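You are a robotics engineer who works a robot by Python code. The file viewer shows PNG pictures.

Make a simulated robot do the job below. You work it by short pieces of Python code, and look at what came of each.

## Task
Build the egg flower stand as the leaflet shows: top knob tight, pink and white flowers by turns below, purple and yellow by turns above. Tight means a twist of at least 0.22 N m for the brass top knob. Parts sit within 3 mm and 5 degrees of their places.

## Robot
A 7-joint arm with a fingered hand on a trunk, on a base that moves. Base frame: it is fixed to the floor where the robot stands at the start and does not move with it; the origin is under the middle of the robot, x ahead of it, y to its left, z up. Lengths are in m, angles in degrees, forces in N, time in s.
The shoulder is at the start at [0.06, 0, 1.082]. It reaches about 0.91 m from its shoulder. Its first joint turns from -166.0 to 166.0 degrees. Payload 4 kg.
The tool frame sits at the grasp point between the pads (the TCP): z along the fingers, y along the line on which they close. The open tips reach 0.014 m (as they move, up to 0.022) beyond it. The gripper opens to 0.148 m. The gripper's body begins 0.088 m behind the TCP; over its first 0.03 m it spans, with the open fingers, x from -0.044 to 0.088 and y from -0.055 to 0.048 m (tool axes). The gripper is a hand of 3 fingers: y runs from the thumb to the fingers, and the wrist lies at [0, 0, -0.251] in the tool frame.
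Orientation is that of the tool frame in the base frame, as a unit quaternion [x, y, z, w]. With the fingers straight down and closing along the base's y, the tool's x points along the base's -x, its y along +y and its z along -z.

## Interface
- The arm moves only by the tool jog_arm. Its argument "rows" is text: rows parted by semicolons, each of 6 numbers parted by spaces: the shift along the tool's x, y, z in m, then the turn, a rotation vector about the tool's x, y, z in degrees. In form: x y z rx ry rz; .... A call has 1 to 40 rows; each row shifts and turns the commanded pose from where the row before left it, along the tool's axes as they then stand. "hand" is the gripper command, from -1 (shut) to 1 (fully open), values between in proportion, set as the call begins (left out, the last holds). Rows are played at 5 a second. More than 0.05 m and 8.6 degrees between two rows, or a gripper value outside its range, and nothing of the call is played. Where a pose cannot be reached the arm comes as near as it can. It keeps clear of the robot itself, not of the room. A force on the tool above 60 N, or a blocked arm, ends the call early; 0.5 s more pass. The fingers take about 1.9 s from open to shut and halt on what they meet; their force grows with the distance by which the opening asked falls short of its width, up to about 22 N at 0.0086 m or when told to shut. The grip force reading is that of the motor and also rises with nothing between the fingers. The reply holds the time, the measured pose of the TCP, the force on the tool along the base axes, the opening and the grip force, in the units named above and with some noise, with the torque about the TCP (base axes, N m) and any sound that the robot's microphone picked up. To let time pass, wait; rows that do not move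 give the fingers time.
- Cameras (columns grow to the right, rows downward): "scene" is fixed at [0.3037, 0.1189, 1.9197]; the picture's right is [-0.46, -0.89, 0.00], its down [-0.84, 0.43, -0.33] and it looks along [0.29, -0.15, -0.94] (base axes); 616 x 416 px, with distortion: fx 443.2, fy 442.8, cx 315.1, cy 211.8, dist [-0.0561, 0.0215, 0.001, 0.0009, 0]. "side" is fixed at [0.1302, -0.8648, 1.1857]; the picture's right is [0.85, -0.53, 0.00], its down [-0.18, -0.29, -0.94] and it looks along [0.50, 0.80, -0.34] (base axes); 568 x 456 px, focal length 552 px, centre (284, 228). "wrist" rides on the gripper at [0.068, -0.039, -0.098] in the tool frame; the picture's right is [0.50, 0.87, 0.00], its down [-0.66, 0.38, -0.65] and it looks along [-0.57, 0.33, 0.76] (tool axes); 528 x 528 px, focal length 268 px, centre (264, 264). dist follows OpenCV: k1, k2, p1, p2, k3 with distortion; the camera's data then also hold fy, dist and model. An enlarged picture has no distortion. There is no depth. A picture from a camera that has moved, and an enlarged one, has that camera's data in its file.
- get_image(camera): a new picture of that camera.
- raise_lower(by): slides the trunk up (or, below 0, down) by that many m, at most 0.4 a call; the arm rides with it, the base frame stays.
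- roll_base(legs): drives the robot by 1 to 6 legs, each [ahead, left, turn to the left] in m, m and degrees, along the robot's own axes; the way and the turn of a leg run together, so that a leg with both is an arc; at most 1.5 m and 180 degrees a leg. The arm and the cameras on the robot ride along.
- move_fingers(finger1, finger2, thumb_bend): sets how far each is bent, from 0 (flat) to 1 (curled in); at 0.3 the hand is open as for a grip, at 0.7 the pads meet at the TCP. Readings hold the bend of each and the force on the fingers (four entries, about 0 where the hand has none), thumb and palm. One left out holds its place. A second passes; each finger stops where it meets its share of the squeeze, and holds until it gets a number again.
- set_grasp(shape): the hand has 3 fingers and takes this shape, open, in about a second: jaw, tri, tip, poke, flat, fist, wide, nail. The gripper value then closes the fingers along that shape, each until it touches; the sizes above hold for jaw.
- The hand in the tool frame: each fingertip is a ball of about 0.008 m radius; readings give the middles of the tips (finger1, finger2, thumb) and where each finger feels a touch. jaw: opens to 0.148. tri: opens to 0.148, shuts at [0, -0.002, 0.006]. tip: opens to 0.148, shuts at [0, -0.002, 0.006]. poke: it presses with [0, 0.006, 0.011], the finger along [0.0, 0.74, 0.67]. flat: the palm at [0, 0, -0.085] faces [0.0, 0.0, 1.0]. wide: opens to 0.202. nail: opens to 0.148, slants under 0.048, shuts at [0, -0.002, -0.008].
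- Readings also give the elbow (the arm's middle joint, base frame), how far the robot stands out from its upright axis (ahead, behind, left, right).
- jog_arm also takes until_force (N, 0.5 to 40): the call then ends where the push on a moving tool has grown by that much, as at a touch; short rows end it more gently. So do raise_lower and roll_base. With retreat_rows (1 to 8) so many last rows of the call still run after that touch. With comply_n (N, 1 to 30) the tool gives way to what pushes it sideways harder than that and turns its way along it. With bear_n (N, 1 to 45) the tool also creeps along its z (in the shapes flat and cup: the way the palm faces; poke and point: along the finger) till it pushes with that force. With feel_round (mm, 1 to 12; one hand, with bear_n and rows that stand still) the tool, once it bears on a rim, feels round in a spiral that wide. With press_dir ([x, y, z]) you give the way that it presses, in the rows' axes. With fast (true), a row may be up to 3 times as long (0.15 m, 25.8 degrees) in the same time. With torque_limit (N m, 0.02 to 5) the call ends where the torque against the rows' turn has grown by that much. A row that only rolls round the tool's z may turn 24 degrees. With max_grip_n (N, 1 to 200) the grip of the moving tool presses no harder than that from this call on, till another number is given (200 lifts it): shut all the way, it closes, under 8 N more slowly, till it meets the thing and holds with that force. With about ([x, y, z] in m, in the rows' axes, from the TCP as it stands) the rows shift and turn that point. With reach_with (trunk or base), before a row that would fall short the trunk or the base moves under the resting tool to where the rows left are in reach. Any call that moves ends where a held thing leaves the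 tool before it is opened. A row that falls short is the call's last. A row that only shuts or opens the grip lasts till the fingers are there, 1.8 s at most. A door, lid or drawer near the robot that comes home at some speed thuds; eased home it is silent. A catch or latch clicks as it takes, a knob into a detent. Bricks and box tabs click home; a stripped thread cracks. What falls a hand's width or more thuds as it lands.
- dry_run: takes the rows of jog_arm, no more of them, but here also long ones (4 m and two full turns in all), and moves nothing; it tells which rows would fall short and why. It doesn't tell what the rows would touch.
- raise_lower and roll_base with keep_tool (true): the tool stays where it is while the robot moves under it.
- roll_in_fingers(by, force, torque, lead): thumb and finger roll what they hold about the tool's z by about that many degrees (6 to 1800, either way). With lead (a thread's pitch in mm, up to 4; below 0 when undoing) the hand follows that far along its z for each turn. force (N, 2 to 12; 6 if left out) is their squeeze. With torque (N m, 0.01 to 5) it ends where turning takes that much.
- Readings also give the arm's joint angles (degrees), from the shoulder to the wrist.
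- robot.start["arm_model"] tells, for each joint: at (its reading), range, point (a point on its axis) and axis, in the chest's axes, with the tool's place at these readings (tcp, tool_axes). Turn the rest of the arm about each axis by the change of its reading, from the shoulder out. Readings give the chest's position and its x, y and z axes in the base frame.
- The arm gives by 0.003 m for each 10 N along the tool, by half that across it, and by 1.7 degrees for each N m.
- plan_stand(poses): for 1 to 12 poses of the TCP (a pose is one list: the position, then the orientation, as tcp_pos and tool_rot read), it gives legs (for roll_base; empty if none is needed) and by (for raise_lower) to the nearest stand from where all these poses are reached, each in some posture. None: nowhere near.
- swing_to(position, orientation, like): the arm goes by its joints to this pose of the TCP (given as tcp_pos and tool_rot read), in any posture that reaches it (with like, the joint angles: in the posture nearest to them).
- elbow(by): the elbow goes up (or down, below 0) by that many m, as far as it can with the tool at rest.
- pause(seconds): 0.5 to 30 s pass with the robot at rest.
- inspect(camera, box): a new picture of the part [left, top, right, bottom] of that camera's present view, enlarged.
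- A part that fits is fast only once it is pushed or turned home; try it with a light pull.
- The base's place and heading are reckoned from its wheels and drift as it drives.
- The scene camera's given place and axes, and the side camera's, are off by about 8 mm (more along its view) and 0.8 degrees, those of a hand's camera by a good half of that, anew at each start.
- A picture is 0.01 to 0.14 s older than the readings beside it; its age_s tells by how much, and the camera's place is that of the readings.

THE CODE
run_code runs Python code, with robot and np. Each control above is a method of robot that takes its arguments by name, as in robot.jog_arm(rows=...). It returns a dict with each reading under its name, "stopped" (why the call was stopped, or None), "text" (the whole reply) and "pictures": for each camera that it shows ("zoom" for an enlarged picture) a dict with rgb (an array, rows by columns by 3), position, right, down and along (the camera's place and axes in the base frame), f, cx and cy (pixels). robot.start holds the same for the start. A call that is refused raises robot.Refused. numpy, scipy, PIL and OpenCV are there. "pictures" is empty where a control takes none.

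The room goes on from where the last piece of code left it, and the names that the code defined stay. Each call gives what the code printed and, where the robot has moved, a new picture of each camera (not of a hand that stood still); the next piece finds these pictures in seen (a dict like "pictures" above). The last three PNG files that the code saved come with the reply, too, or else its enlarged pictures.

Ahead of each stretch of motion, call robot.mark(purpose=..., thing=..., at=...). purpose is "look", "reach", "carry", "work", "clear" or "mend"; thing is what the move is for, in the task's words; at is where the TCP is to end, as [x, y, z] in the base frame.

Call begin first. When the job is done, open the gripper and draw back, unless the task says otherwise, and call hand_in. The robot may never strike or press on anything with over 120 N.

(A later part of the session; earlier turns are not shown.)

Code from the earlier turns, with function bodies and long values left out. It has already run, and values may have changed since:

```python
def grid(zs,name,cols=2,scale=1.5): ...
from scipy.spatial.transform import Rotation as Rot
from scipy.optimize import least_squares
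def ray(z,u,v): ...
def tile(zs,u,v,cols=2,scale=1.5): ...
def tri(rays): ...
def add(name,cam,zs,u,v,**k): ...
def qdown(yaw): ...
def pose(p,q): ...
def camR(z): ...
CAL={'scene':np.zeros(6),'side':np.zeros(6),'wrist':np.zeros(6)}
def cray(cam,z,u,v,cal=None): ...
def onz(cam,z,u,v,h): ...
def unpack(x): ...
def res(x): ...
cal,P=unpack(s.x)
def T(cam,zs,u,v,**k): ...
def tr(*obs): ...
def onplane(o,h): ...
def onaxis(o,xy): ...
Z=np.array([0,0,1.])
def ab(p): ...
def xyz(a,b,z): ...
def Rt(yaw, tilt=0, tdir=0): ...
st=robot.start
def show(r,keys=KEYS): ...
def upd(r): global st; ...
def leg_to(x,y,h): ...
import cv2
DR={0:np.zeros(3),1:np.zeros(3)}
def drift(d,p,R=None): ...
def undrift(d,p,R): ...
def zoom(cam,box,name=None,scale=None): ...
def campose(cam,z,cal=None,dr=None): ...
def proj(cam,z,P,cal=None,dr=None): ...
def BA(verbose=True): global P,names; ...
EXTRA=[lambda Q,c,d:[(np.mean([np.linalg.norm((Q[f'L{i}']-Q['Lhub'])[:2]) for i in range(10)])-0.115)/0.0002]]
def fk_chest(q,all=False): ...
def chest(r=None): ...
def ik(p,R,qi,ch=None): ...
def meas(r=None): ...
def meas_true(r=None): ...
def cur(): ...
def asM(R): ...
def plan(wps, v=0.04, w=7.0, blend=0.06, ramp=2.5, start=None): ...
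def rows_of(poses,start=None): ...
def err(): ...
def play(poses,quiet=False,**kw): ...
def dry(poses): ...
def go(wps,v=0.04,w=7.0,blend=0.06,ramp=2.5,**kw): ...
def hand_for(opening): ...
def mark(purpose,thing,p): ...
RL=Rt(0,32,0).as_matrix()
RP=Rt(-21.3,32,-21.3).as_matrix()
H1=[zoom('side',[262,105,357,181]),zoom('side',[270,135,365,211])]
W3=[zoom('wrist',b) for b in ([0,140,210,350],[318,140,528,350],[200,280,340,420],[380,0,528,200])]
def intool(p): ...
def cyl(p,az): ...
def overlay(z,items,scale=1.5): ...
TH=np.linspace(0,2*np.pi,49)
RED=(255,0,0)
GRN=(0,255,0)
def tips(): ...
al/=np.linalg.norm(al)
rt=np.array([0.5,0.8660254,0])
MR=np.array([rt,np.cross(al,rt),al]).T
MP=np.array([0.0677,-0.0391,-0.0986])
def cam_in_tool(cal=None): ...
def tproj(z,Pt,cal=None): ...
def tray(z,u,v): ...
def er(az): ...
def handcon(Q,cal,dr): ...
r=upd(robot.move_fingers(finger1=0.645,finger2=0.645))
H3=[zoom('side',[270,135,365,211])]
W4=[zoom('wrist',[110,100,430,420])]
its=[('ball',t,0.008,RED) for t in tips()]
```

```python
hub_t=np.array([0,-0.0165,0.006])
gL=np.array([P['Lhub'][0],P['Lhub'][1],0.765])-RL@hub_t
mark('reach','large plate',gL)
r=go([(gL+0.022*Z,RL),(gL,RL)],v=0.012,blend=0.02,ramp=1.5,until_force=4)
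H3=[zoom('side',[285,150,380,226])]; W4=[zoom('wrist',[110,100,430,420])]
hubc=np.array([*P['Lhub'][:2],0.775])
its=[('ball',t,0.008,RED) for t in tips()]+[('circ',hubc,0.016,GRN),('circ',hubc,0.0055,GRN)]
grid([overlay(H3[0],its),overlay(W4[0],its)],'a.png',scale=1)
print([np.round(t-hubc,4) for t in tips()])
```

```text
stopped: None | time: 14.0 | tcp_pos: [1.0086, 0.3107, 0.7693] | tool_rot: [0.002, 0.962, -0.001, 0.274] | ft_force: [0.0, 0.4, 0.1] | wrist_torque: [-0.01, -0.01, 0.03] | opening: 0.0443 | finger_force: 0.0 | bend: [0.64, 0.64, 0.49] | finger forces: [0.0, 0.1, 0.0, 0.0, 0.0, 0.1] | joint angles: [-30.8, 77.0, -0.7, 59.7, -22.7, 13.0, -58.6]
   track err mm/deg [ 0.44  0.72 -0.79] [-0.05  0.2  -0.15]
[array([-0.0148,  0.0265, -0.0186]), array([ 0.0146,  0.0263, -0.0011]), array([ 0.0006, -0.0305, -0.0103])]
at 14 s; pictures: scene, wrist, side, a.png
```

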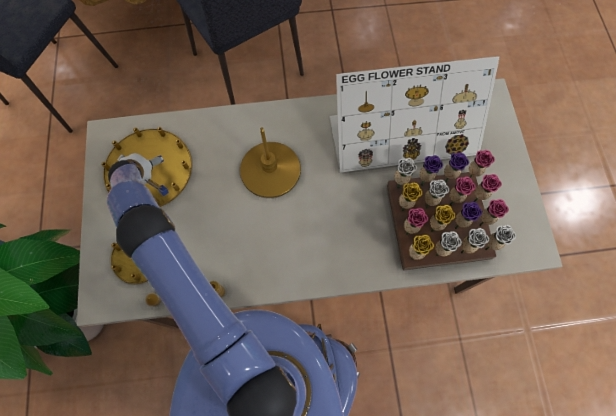

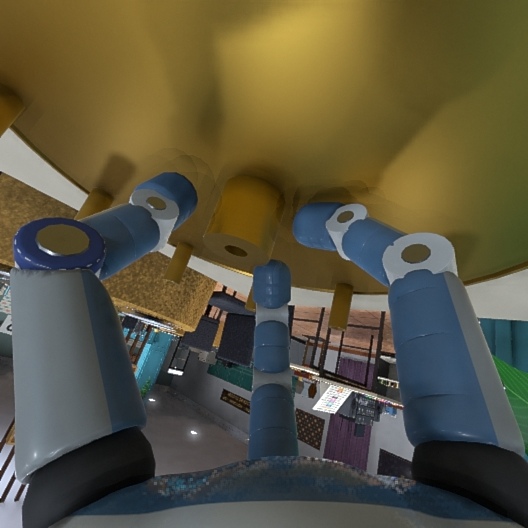

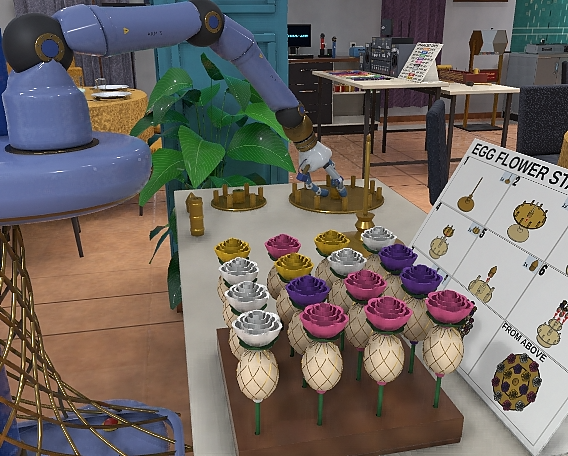

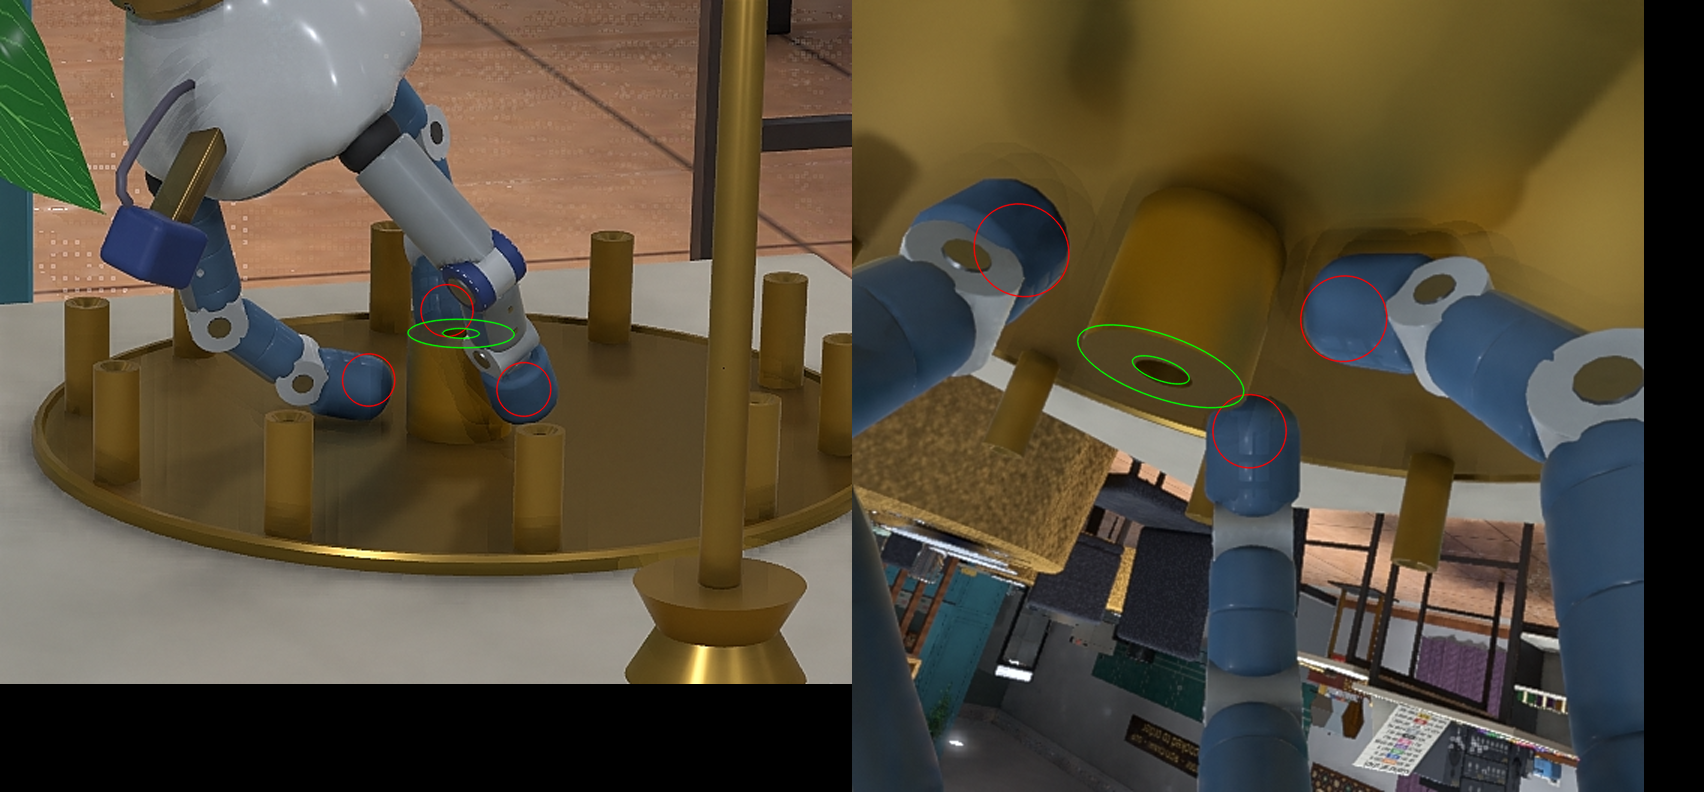

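```python
r=upd(robot.move_fingers(finger1=0.72,finger2=0.72,thumb_bend=0.66)); print(r['text'])
H3=[zoom('side',[285,150,380,226])]; W4=[zoom('wrist',[110,100,430,420])]
its=[('ball',t,0.008,RED) for t in tips()]+[('circ',hubc,0.016,GRN),('circ',hubc,0.0055,GRN)]
grid([overlay(H3[0],its),overlay(W4[0],its)],'a.png',scale=1)
print([np.round(t-hubc,4) for t in tips()])
```

```text
time: 15.3
tcp_pos: [1.008, 0.31, 0.7709]
tool_rot: [0.002, 0.962, -0.004, 0.274]
ft_force: [-2.6, -1.5, 2.2]
mean force: [-1.4, -1.42, 1.52]
wrist_torque: [-0.19, 0.04, -0.08]
opening: 0.0262
finger_force: 15.9
shape: fingers
bend: [0.7, 0.7, 0.61]
finger forces: [8.0, 9.7, 0.0, 0.0, 14.2, 0.0]
fingertips: [[0.0078, 0.0039, 0.0051], [-0.0058, 0.0054, 0.0049], [-0.0003, -0.0351, 0.0115]]
touch: [[0.0052, 0.001, 0.0098], [-0.0049, -0.0002, 0.0057], [0.0003, -0.03, 0.0106]]
joint angles: [-31.1, 76.7, -1.2, 59.9, -22.6, 13.1, -58.3]
elbow: [0.6291, 0.2734, 1.1924]
trunk travel left (down, up): [-0.587, 0.003]
robot x, y, heading: [0.2409, 0.2316, -20.5]
stands out: [0.719, 0.353, 0.379, 0.317]
chest position: [0.2435, 0.23, 1.1523]
chest axes: [[0.9371, -0.3492, 0.0002], [0.3492, 0.9371, 0.0], [-0.0002, 0.0, 1.0]]
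[array([-0.0071,  0.0204, -0.0134]), array([ 0.0043,  0.0219, -0.006 ]), array([ 0.0032, -0.0186, -0.0145])]
at 15 s; pictures: scene, wrist, side, a.png
```

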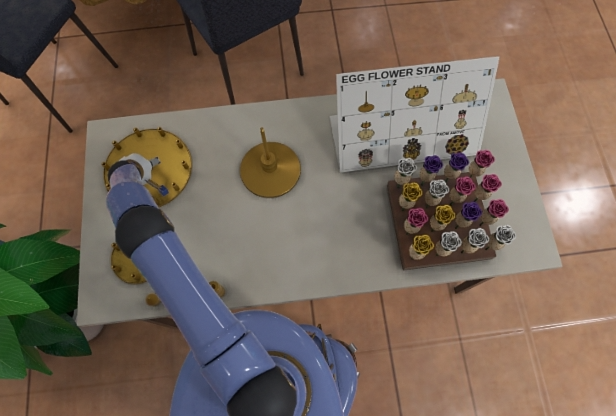

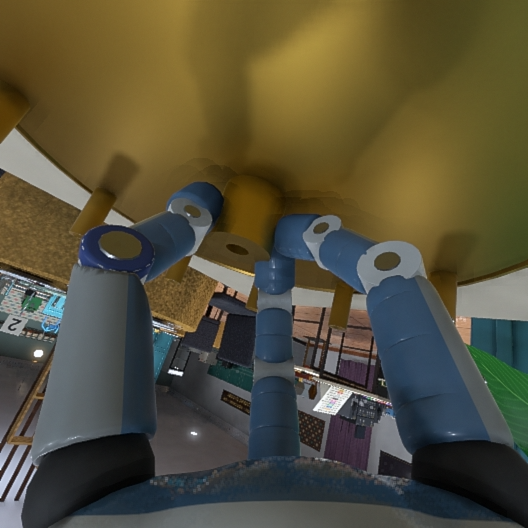

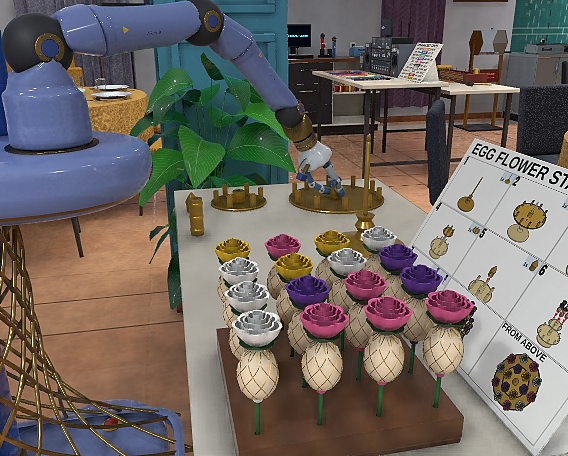

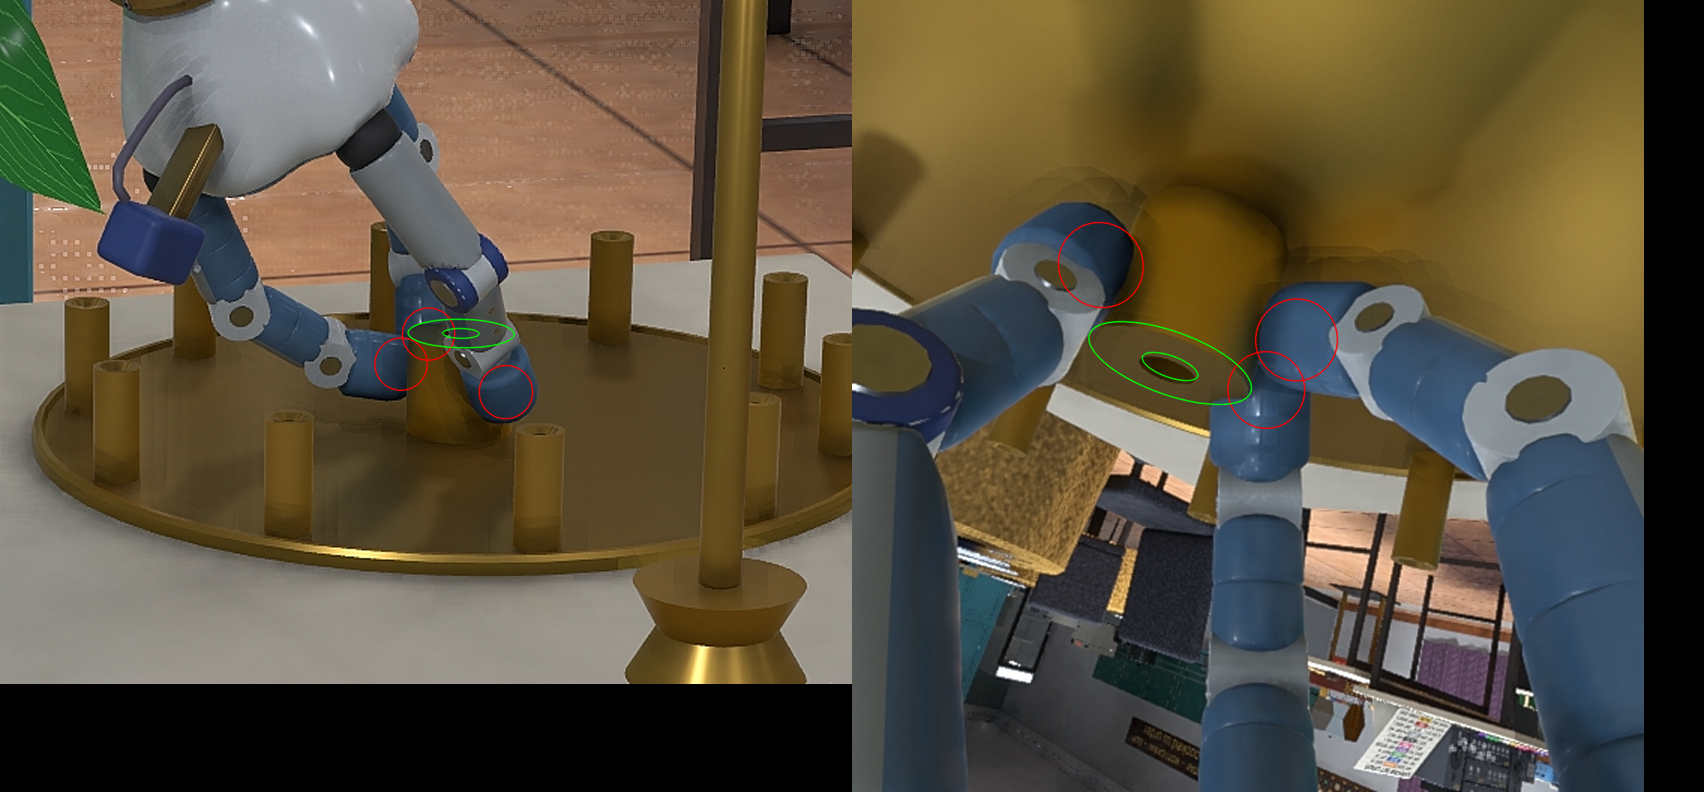

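```python
mark('carry','large plate',np.array([*P['rodtop'][:2],0.84])-RP@hub_t)
r=go([(gL+0.025*Z,RL)],v=0.008,ramp=1.5); print(r['fingertips'])
H3=[zoom('side',[285,145,390,229])]; W4=[zoom('wrist',[0,0,528,528])]; S=[zoom('scene',[80,120,222,216])]
def ring(c,R=np.eye(3),rad=0.115,n=10,a0=-8.2,h=0.004): return [c+R@(rad*er(a0+360/n*i)+h*Z) for i in range(n)]
c=hubc+0.025*Z
its=[('circ',c,0.016,GRN),('circ',c,0.0055,GRN)]+[('circ',p,0.0065,GRN) for p in ring(c)]
grid([overlay(H3[0],its),overlay(W4[0],its),overlay(S[0],its)],'a.png',scale=1)
```

```text
stopped: stopped in row 5: the held thing left the tool; the commanded pose is now the measured one | time: 17.2 | tcp_pos: [1.0092, 0.3109, 0.7978] | tool_rot: [0.002, 0.961, -0.001, 0.275] | ft_force: [0.8, 0.4, 0.2] | wrist_torque: [0.0, 0.04, -0.02] | opening: 0.0079 | finger_force: 0.1 | bend: [0.71, 0.72, 0.66] | finger forces: [0.0, 0.0, 0.0, 0.0, 0.0, 0.0] | joint angles: [-30.6, 72.9, -0.2, 62.7, -22.8, 14.0, -59.0]
   track err mm/deg [0. 0. 0.] [0. 0. 0.]
[[0.0053, 0.0015, 0.0045], [-0.0051, 0.002, 0.0025], [0.0002, -0.0197, 0.0082]]
at 17 s; pictures: scene, wrist, side, a.png
```

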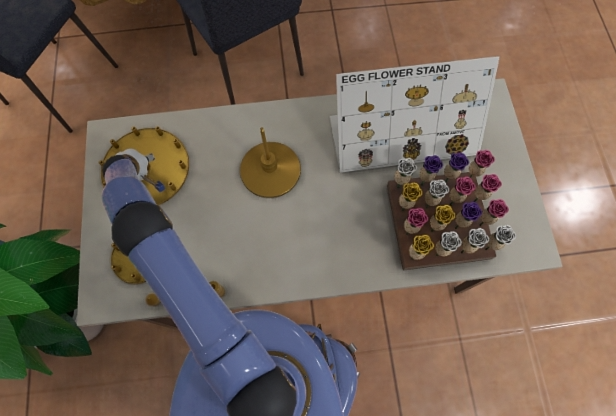

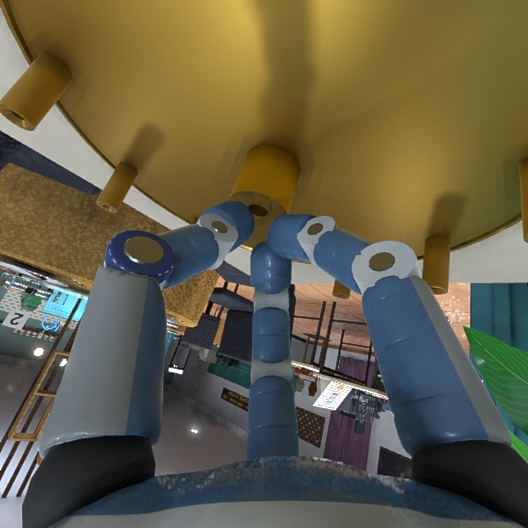

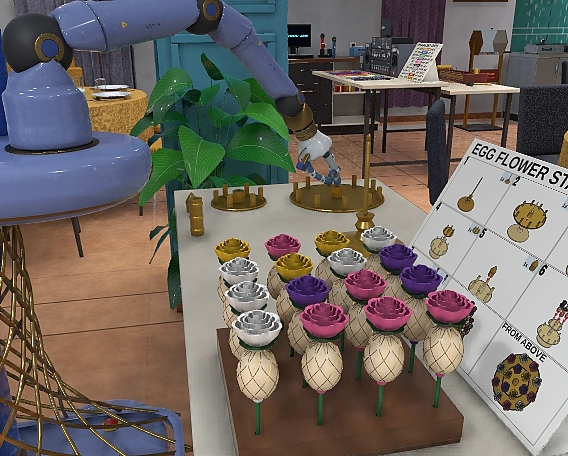

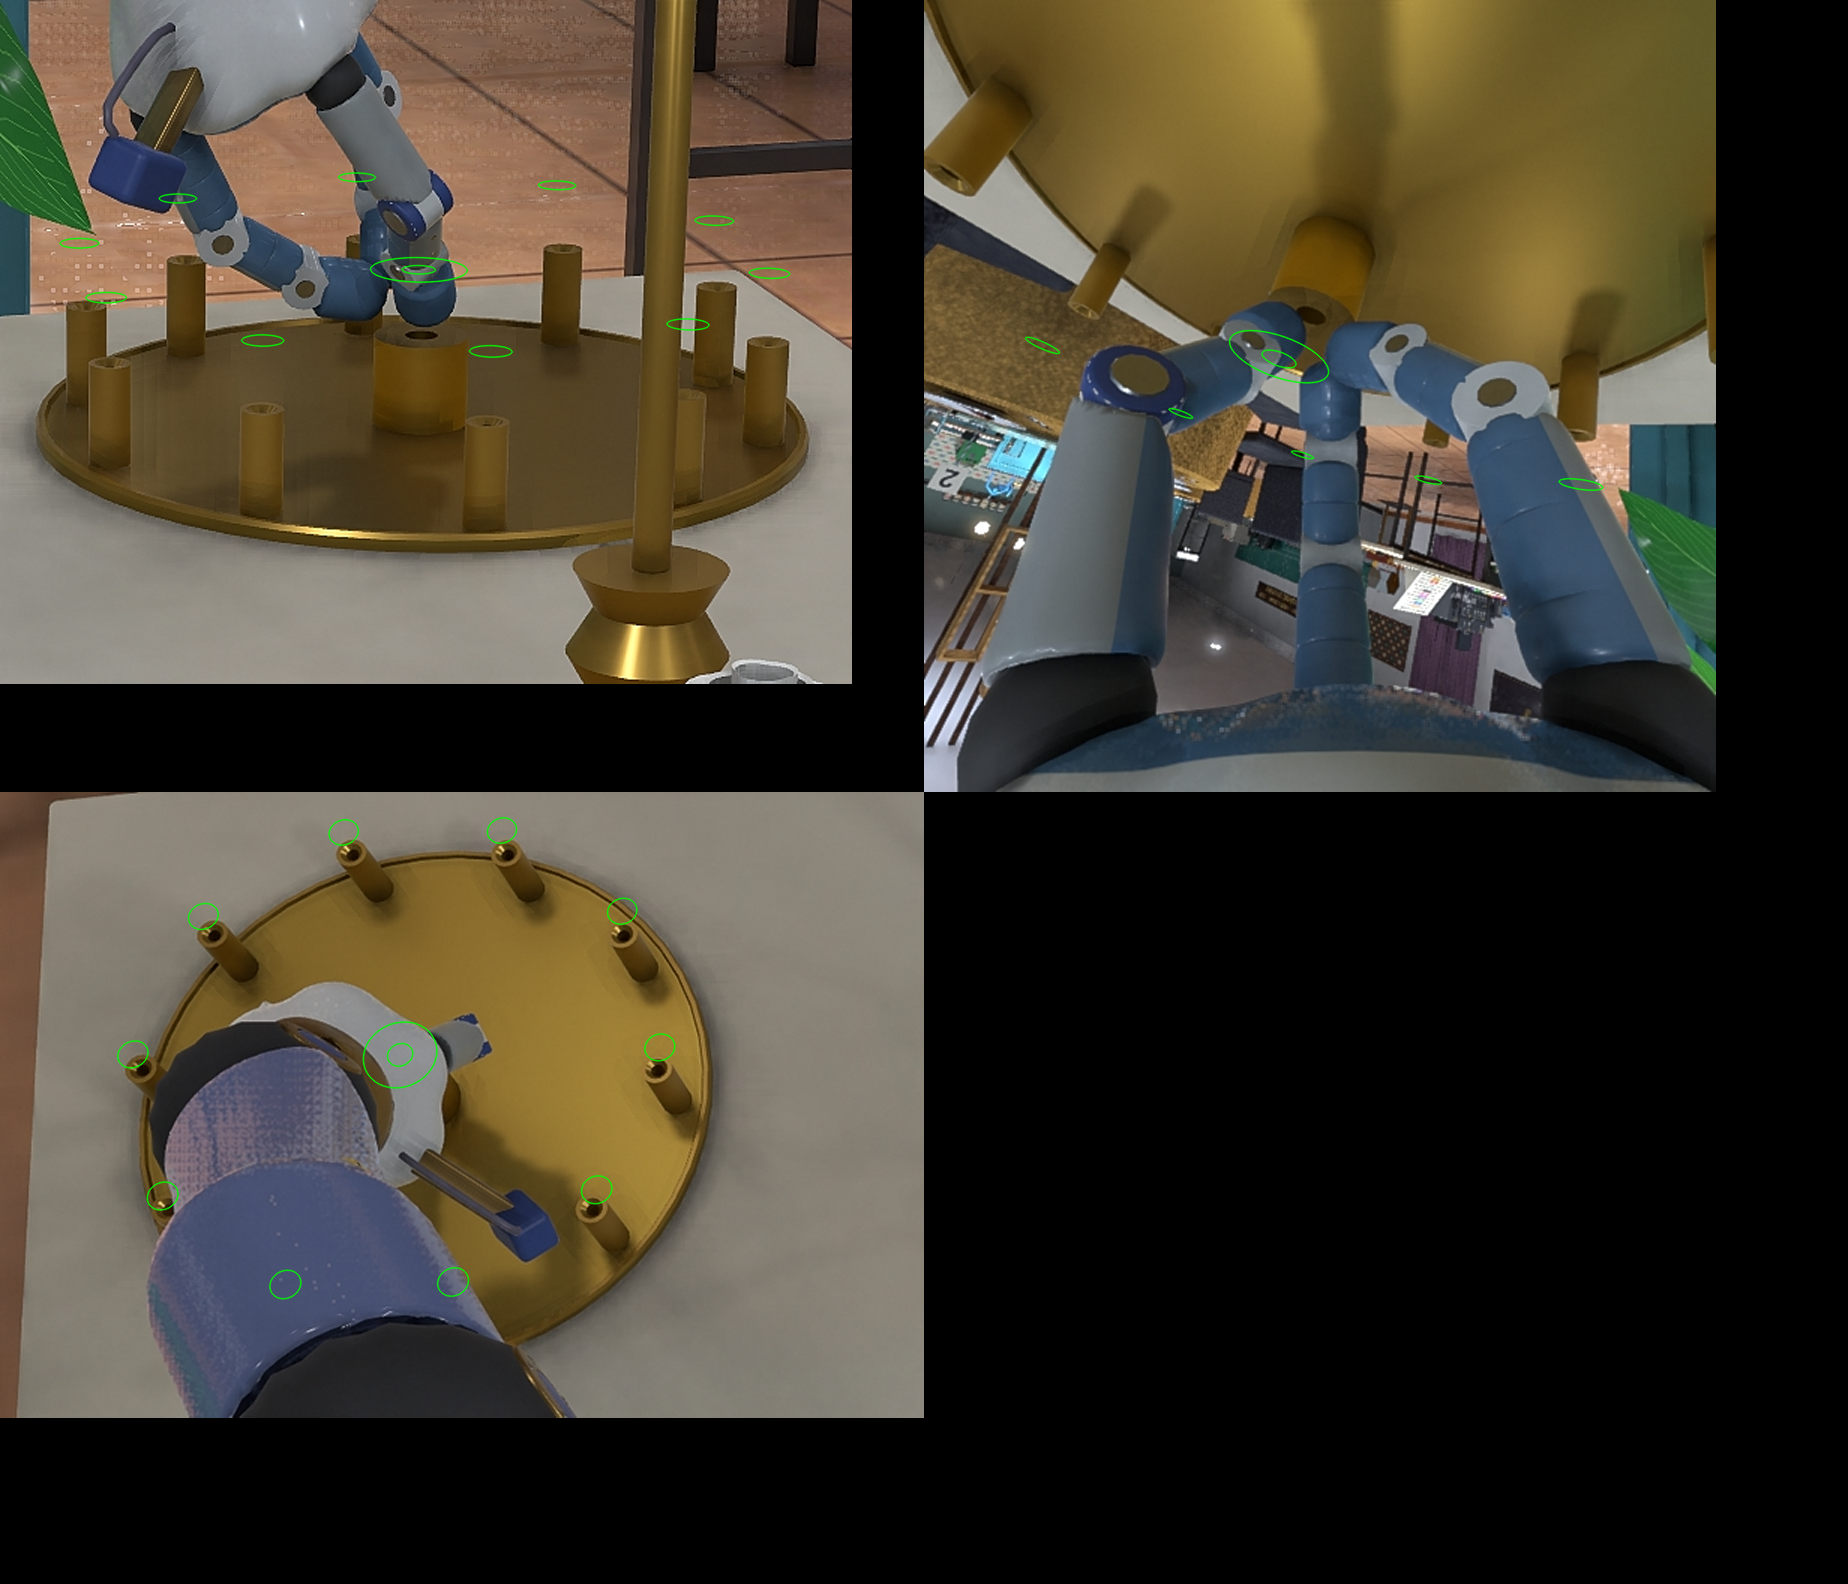

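```python
def fit_plate(obs,c0,a0,rad=0.115,n=10,tilt=True,fixz=None,R0_=np.eye(3)):
    # obs: (z,u,v) in pixels of z; matched to the nearest of hub top / socket tops. c = hub top centre
    def model(x):
        R=Rot.from_rotvec([x[4],x[5],0] if tilt else [0,0,0]).as_matrix()
        c=np.array([x[0],x[1],x[2] if fixz is None else fixz])
        return np.array([c]+ring(c,R,rad,n,np.degrees(x[3]))),R
    x=np.array([*c0,np.radians(a0),*Rot.from_matrix(R0_).as_rotvec()[:2]])
    for it in range(2):
        M,_=model(x); idx=[int(np.argmin(np.linalg.norm(proj(z['cam'],z,M)-[u,v],axis=1))) for z,u,v in obs]
        def f(x):
            M,_=model(x); return np.concatenate([proj(z['cam'],z,M[i])-[u,v] for i,(z,u,v) in zip(idx,obs)]+[x[4:]*1e-3,[1e-3*(x[2]-c0[2])]])
        s=least_squares(f,x,x_scale=1e-3,loss='soft_l1'); x=s.x
    M,R=model(x); print('centre',M[0],'angle',round(np.degrees(x[3]),2),'tilt xy',np.degrees(x[4:]).round(2),'res',np.round(s.fun[:-3],1),idx)
    return M[0],np.degrees(x[3]),R
def px(z,pts,off=(0,0),s=1.5): return [(z,(u-off[0])/s,(v-off[1])/s) for u,v in pts]
obs=px(S[0],[(351,853),(505,853),(624,935),(657,1070),(591,1208),(141,1069),(211,934)],(0,792))+px(H3[0],[(421,335),(262,408),(487,421),(767,342),(716,287),(563,248),(186,260),(87,305),(109,362)])+px(W4[0],[(1311,314),(1085,307),(953,179)],(924,0))
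hubc,aL,_=fit_plate(obs,hubc+[0,0.008,0],-8.2)
print(cur())
```

```text
centre [1.0206 0.2993 0.775 ] angle -9.1 tilt xy [0.12 0.14] res [-0.8  0.4 -0.1  0.6 -1.9 -0.1 -1.  -0.4 -0.   0.3 -1.  -0.1  0.   0.1  0.2 -0.1  0.1 -0.1 -0.  -0.   0.4 -0.1  0.1 -0.3 -0.3  0.4  0.4 -0.4 -0.2
  0.2  0.7  0.1  0.2 -2.   0.1  0.2 -1.4 -4. ] [1, 10, 9, 8, 7, 3, 2, 0, 7, 8, 10, 1, 2, 4, 5, 6, 0, 10, 9]
(array([1.0117, 0.3101, 0.7978]), array([[-0.8486,  0.0026,  0.529 ],
       [ 0.0018,  1.    , -0.0021],
       [-0.529 , -0.0008, -0.8486]]))
at 17 s; pictures: none, as the robot has not moved
```

```python
RL=(Rot.from_euler('x',-7,degrees=True)*Rt(0,31,0)).as_matrix()
hub_t=np.array([0,-0.0152,0.008])
gL=np.array([hubc[0],hubc[1],0.763])-RL@hub_t
mark('mend','large plate',gL)
r=upd(robot.move_fingers(finger1=0.66,finger2=0.66,thumb_bend=0.51)); show(r); print(r['fingertips'])
r=go([(gL+0.026*Z,RL),(gL,RL)],v=0.008,w=4,blend=0.008,ramp=1.5,until_force=4)
def look_hub():
    global H3,W4
    H3=[zoom('side',[285,145,390,229])]; W4=[zoom('wrist',[110,100,430,420])]
    its=[('ball',t,0.008,RED) for t in tips()]+[('circ',hubc,0.016,GRN),('circ',hubc,0.0055,GRN)]+[('circ',p,0.0065,GRN) for p in ring(hubc,a0=aL)]
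    grid([overlay(H3[0],its),overlay(W4[0],its)],'a.png',scale=1)
    print([np.round(t-hubc,4) for t in tips()])
look_hub()
```

```text
stopped: None | time: 18.2 | tcp_pos: [1.009, 0.3108, 0.7976] | tool_rot: [0.002, 0.961, -0.001, 0.275] | ft_force: [0.9, -0.7, -0.6] | wrist_torque: [-0.03, 0.01, 0.02] | opening: 0.0371 | finger_force: 0.2 | bend: [0.66, 0.66, 0.51] | finger forces: [0.0, 0.0, 0.0, 0.1, 0.0, 0.1] | joint angles: [-30.6, 72.9, -0.2, 62.7, -22.8, 14.0, -59.0]
[[0.0134, 0.0082, 0.0061], [-0.0136, 0.0077, 0.0059], [-0.0003, -0.0431, 0.0061]]
stopped: None | time: 20.2 | tcp_pos: [1.013, 0.3148, 0.7683] | tool_rot: [-0.015, 0.961, -0.058, 0.269] | ft_force: [-0.1, 0.2, 0.6] | wrist_torque: [-0.01, 0.03, -0.04] | opening: 0.0375 | finger_force: 0.0 | bend: [0.66, 0.66, 0.51] | finger forces: [0.1, 0.1, 0.1, 0.0, 0.0, 0.1] | joint angles: [-36.1, 79.8, -6.4, 53.8, -23.9, 19.3, -55.0]
   track err mm/deg [-0.99 -1.2   0.35] [ 0.13 -0.28 -0.  ]
[array([-0.0125,  0.0226, -0.0201]), array([ 0.0106,  0.0238, -0.0061]), array([-0.0007, -0.0275, -0.0068])]
at 20 s; pictures: scene, wrist, side, a.png
```

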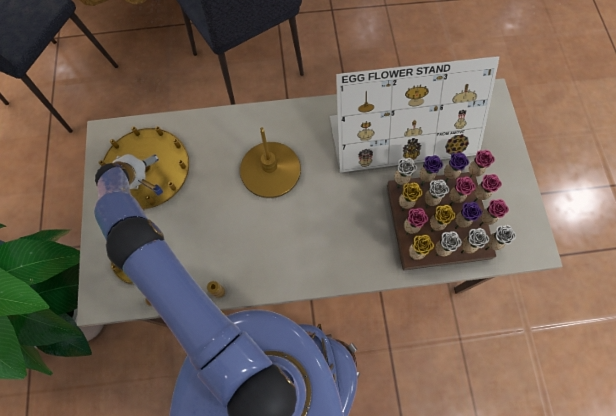

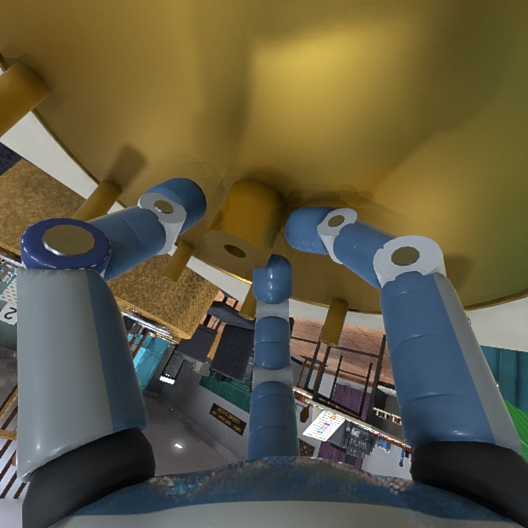

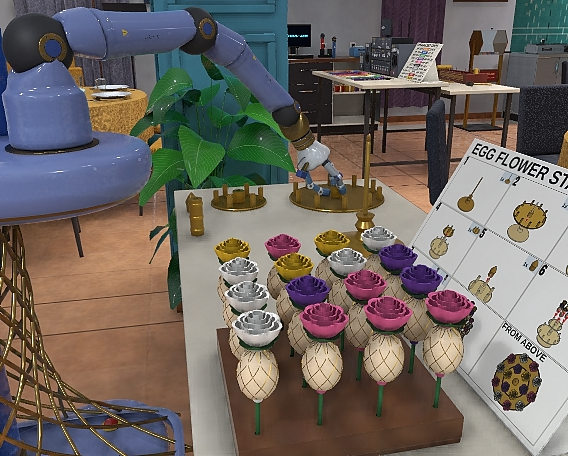

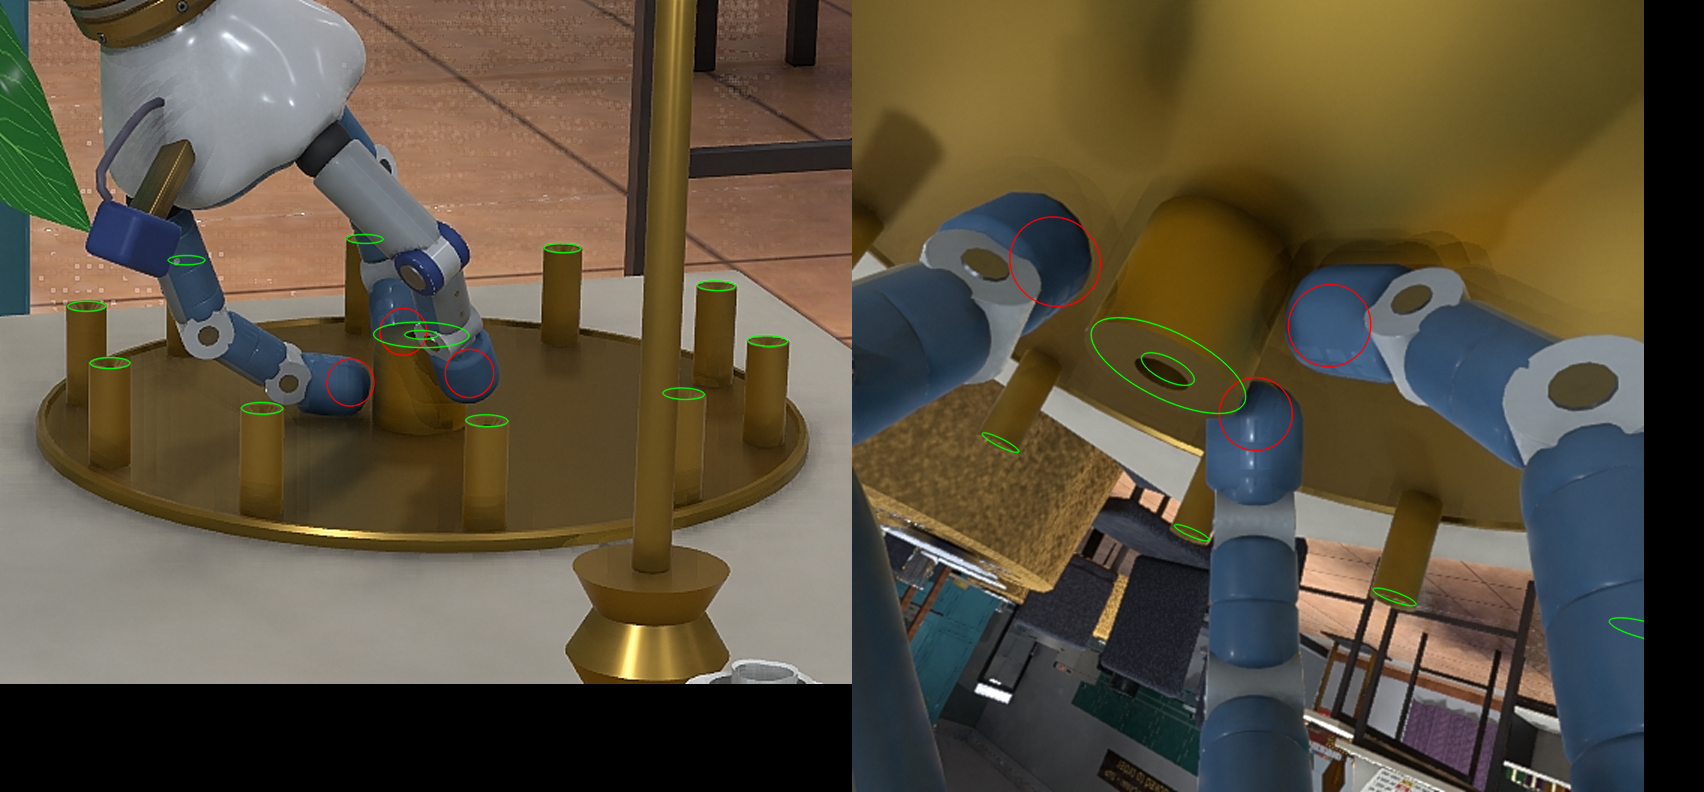

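```python
r=upd(robot.move_fingers(finger1=0.76,finger2=0.76,thumb_bend=0.66)); show(r); print(r['fingertips'],r.get('touch'))
r=upd(robot.pause(seconds=0.5)); show(r); print(r['fingertips'],r.get('touch'),r.get('mean force'))
look_hub()
```

```text
stopped: None | time: 21.1 | tcp_pos: [1.0128, 0.3171, 0.767] | tool_rot: [-0.015, 0.961, -0.058, 0.269] | ft_force: [-2.4, 1.5, 0.9] | wrist_torque: [-0.1, 0.05, -0.06] | opening: 0.0258 | finger_force: 15.2 | bend: [0.72, 0.72, 0.61] | finger forces: [9.2, 10.3, 0.0, 0.1, 11.0, 0.0] | joint angles: [-36.2, 79.8, -6.5, 53.8, -23.9, 19.4, -54.8]
[[0.0055, 0.0037, 0.0024], [-0.0044, 0.0048, 0.002], [-0.0001, -0.0349, 0.0114]] [[0.0036, 0.0016, 0.0089], [-0.0012, 0.001, 0.0047], [-0.0011, -0.0304, 0.0111]]
stopped: None | time: 21.6 | tcp_pos: [1.0128, 0.3171, 0.7671] | tool_rot: [-0.014, 0.962, -0.058, 0.268] | ft_force: [-3.2, 0.3, 0.9] | wrist_torque: [-0.12, 0.02, -0.11] | opening: 0.0258 | finger_force: 15.6 | bend: [0.72, 0.72, 0.61] | finger forces: [9.3, 10.4, 0.0, 0.0, 11.2, 0.0] | joint angles: [-36.3, 79.8, -6.6, 53.7, -23.9, 19.5, -54.7]
[[0.0055, 0.0037, 0.0024], [-0.0044, 0.0048, 0.002], [-0.0001, -0.0349, 0.0114]] [[0.0041, 0.001, 0.0076], [-0.002, 0.0006, 0.0041], [-0.0013, -0.0298, 0.011]] [-2.14, 1.85, 0.97]
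[array([-0.0076,  0.019 , -0.0124]), array([ 0.0007,  0.0208, -0.0071]), array([ 0.0018, -0.0199, -0.0125])]
at 22 s; pictures: scene, wrist, side, a.png
```

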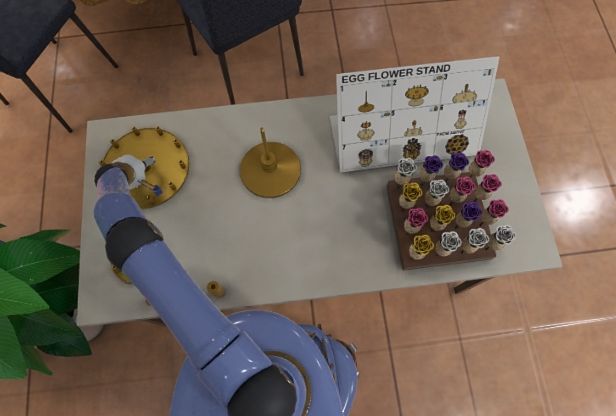

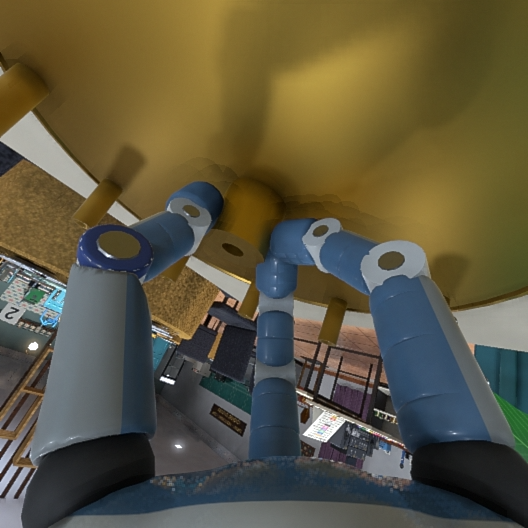

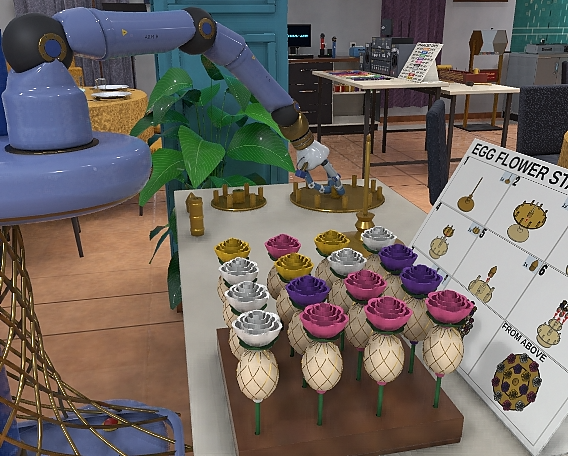

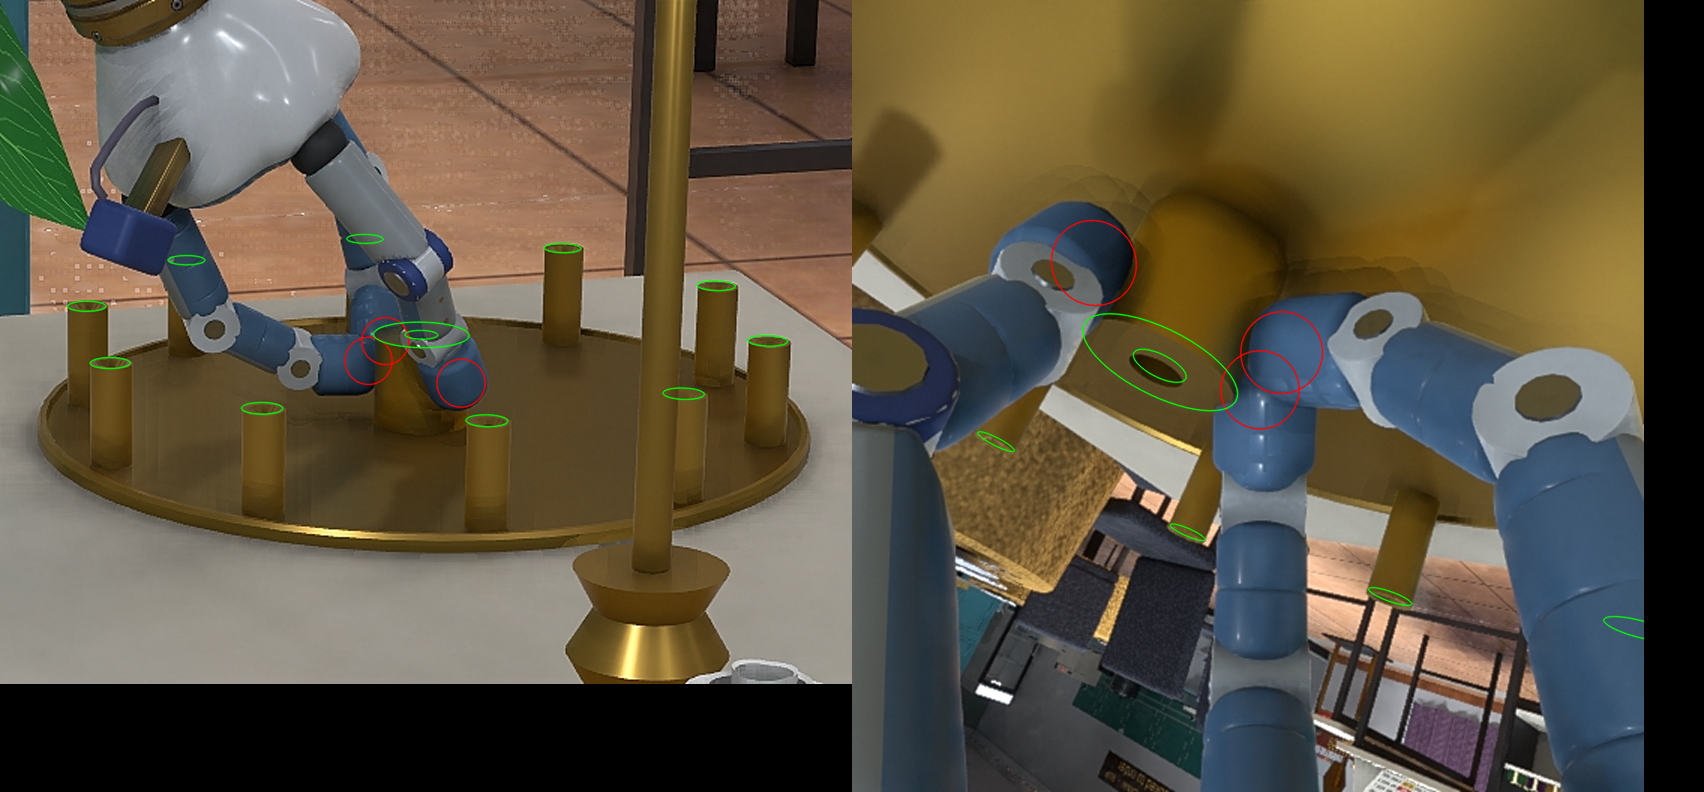

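```python
p,R=cur()
ps=plan([(p+0.004*Z,R)],v=0.002,ramp=1); ps+= [ps[-1]]*2
r=play(ps); print(r['fingertips'],r.get('touch'),r.get('mean force'))
look_hub()
```

```text
stopped: None | time: 22.8 | tcp_pos: [1.0144, 0.317, 0.7701] | tool_rot: [-0.014, 0.962, -0.058, 0.266] | ft_force: [-1.2, -0.3, -6.2] | wrist_torque: [0.03, 0.06, -0.02] | opening: 0.025 | finger_force: 9.1 | bend: [0.72, 0.72, 0.61] | finger forces: [8.2, 0.0, 0.0, 0.1, 10.6, 0.0] | joint angles: [-36.0, 79.6, -6.2, 53.6, -23.8, 19.9, -55.1]
   track err mm/deg [ 0.41  1.   -1.85] [ 0.16  0.07 -0.13]
[[0.0064, 0.0029, 0.0017], [-0.0039, 0.0055, 0.0008], [-0.0001, -0.0349, 0.0114]] [[0.0028, 0.0012, 0.0074], None, [-0.0013, -0.029, 0.0111]] [-0.8, 0.08, -5.46]
[array([-0.0087,  0.0182, -0.0081]), array([-0.0004,  0.0215, -0.0024]), array([ 0.0018, -0.0199, -0.0085])]
at 23 s; pictures: scene, wrist, side, a.png
```

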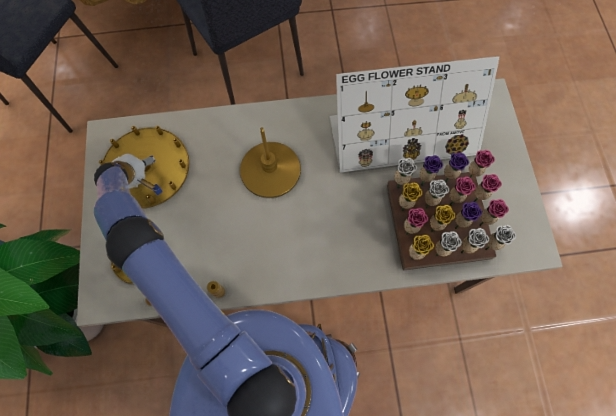

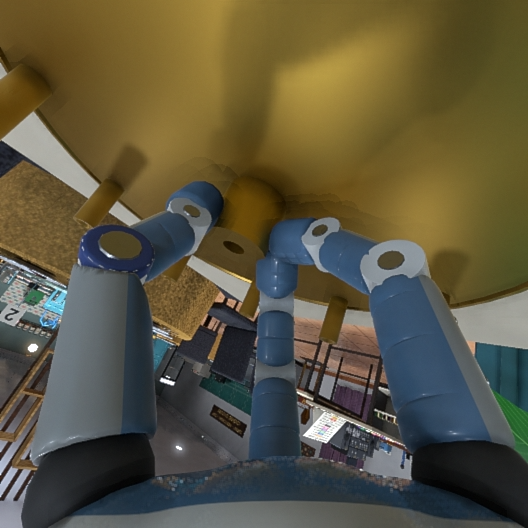

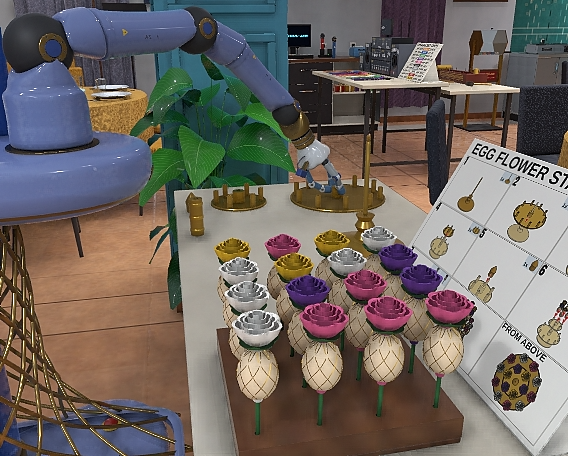

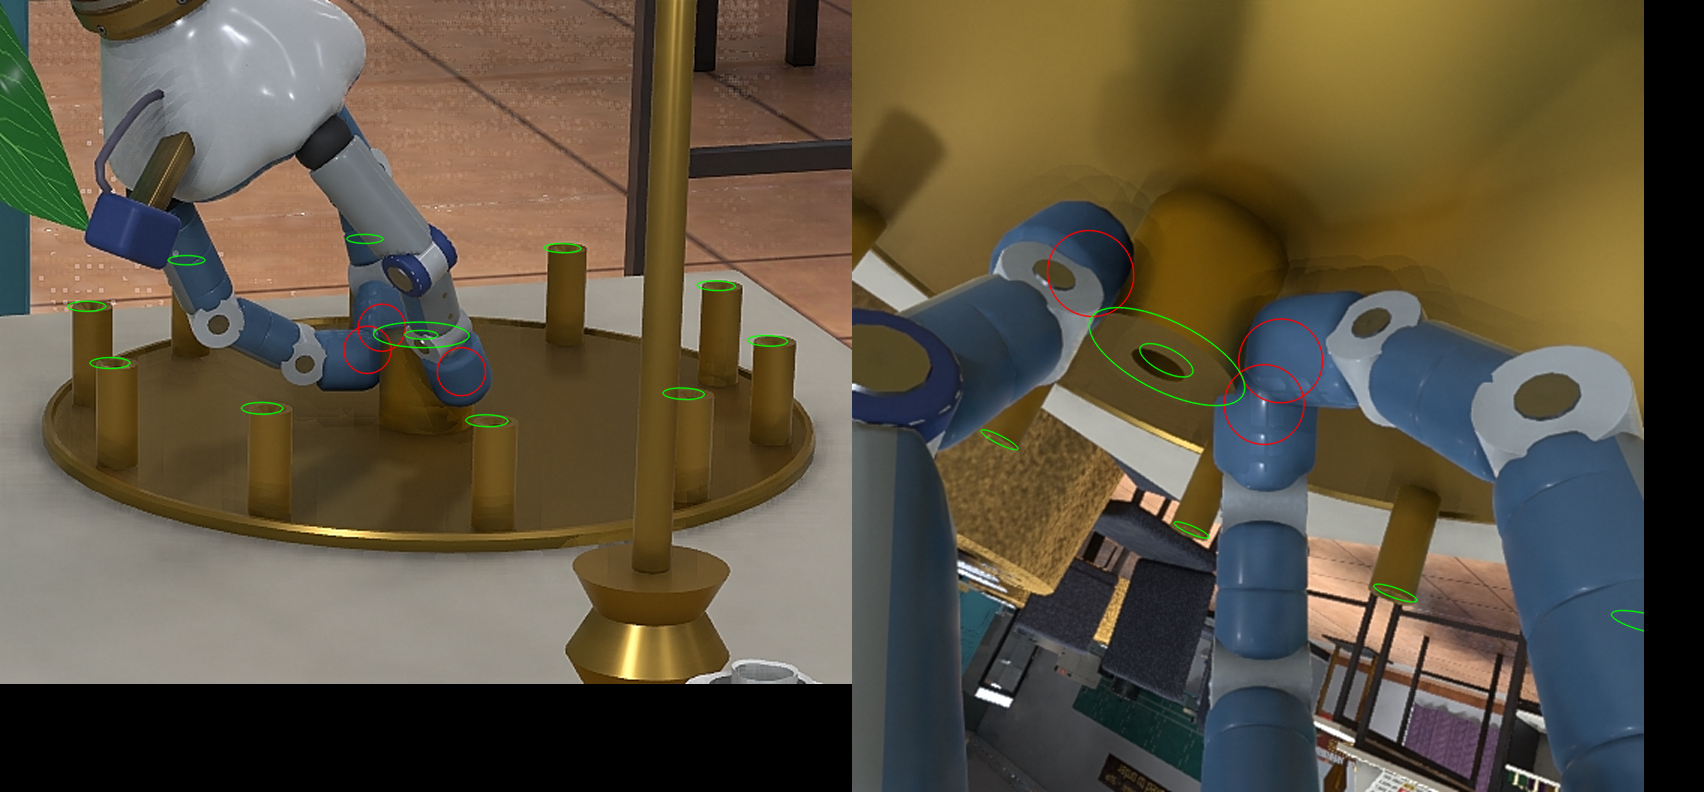

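```python
mark('mend','large plate',[hubc[0],hubc[1],0.772])
r=upd(robot.move_fingers(finger1=0.655,finger2=0.655,thumb_bend=0.50)); show(r); print(r['fingertips'])
S=[zoom('scene',[80,120,222,216]),zoom('scene',[150,270,380,416])]; H3=[zoom('side',[285,145,390,229]),zoom('side',[0,100,220,276])]
print(grid(S,'a.png'),grid(H3,'b.png'))
```

```text
stopped: None | time: 24.0 | tcp_pos: [1.0126, 0.3158, 0.7714] | tool_rot: [-0.014, 0.961, -0.06, 0.268] | ft_force: [-0.4, 0.5, -0.3] | wrist_torque: [-0.03, 0.01, -0.01] | opening: 0.0412 | finger_force: 0.0 | bend: [0.65, 0.65, 0.5] | finger forces: [0.2, 0.0, 0.0, 0.0, 0.1, 0.0] | joint angles: [-36.2, 79.4, -6.4, 53.9, -23.9, 19.8, -55.0]
[[0.0144, 0.0094, 0.006], [-0.0152, 0.0097, 0.0062], [-0.0004, -0.045, 0.0062]]
(417, 616) (456, 568)
at 24 s; pictures: scene, wrist, side, a.png, b.png
```

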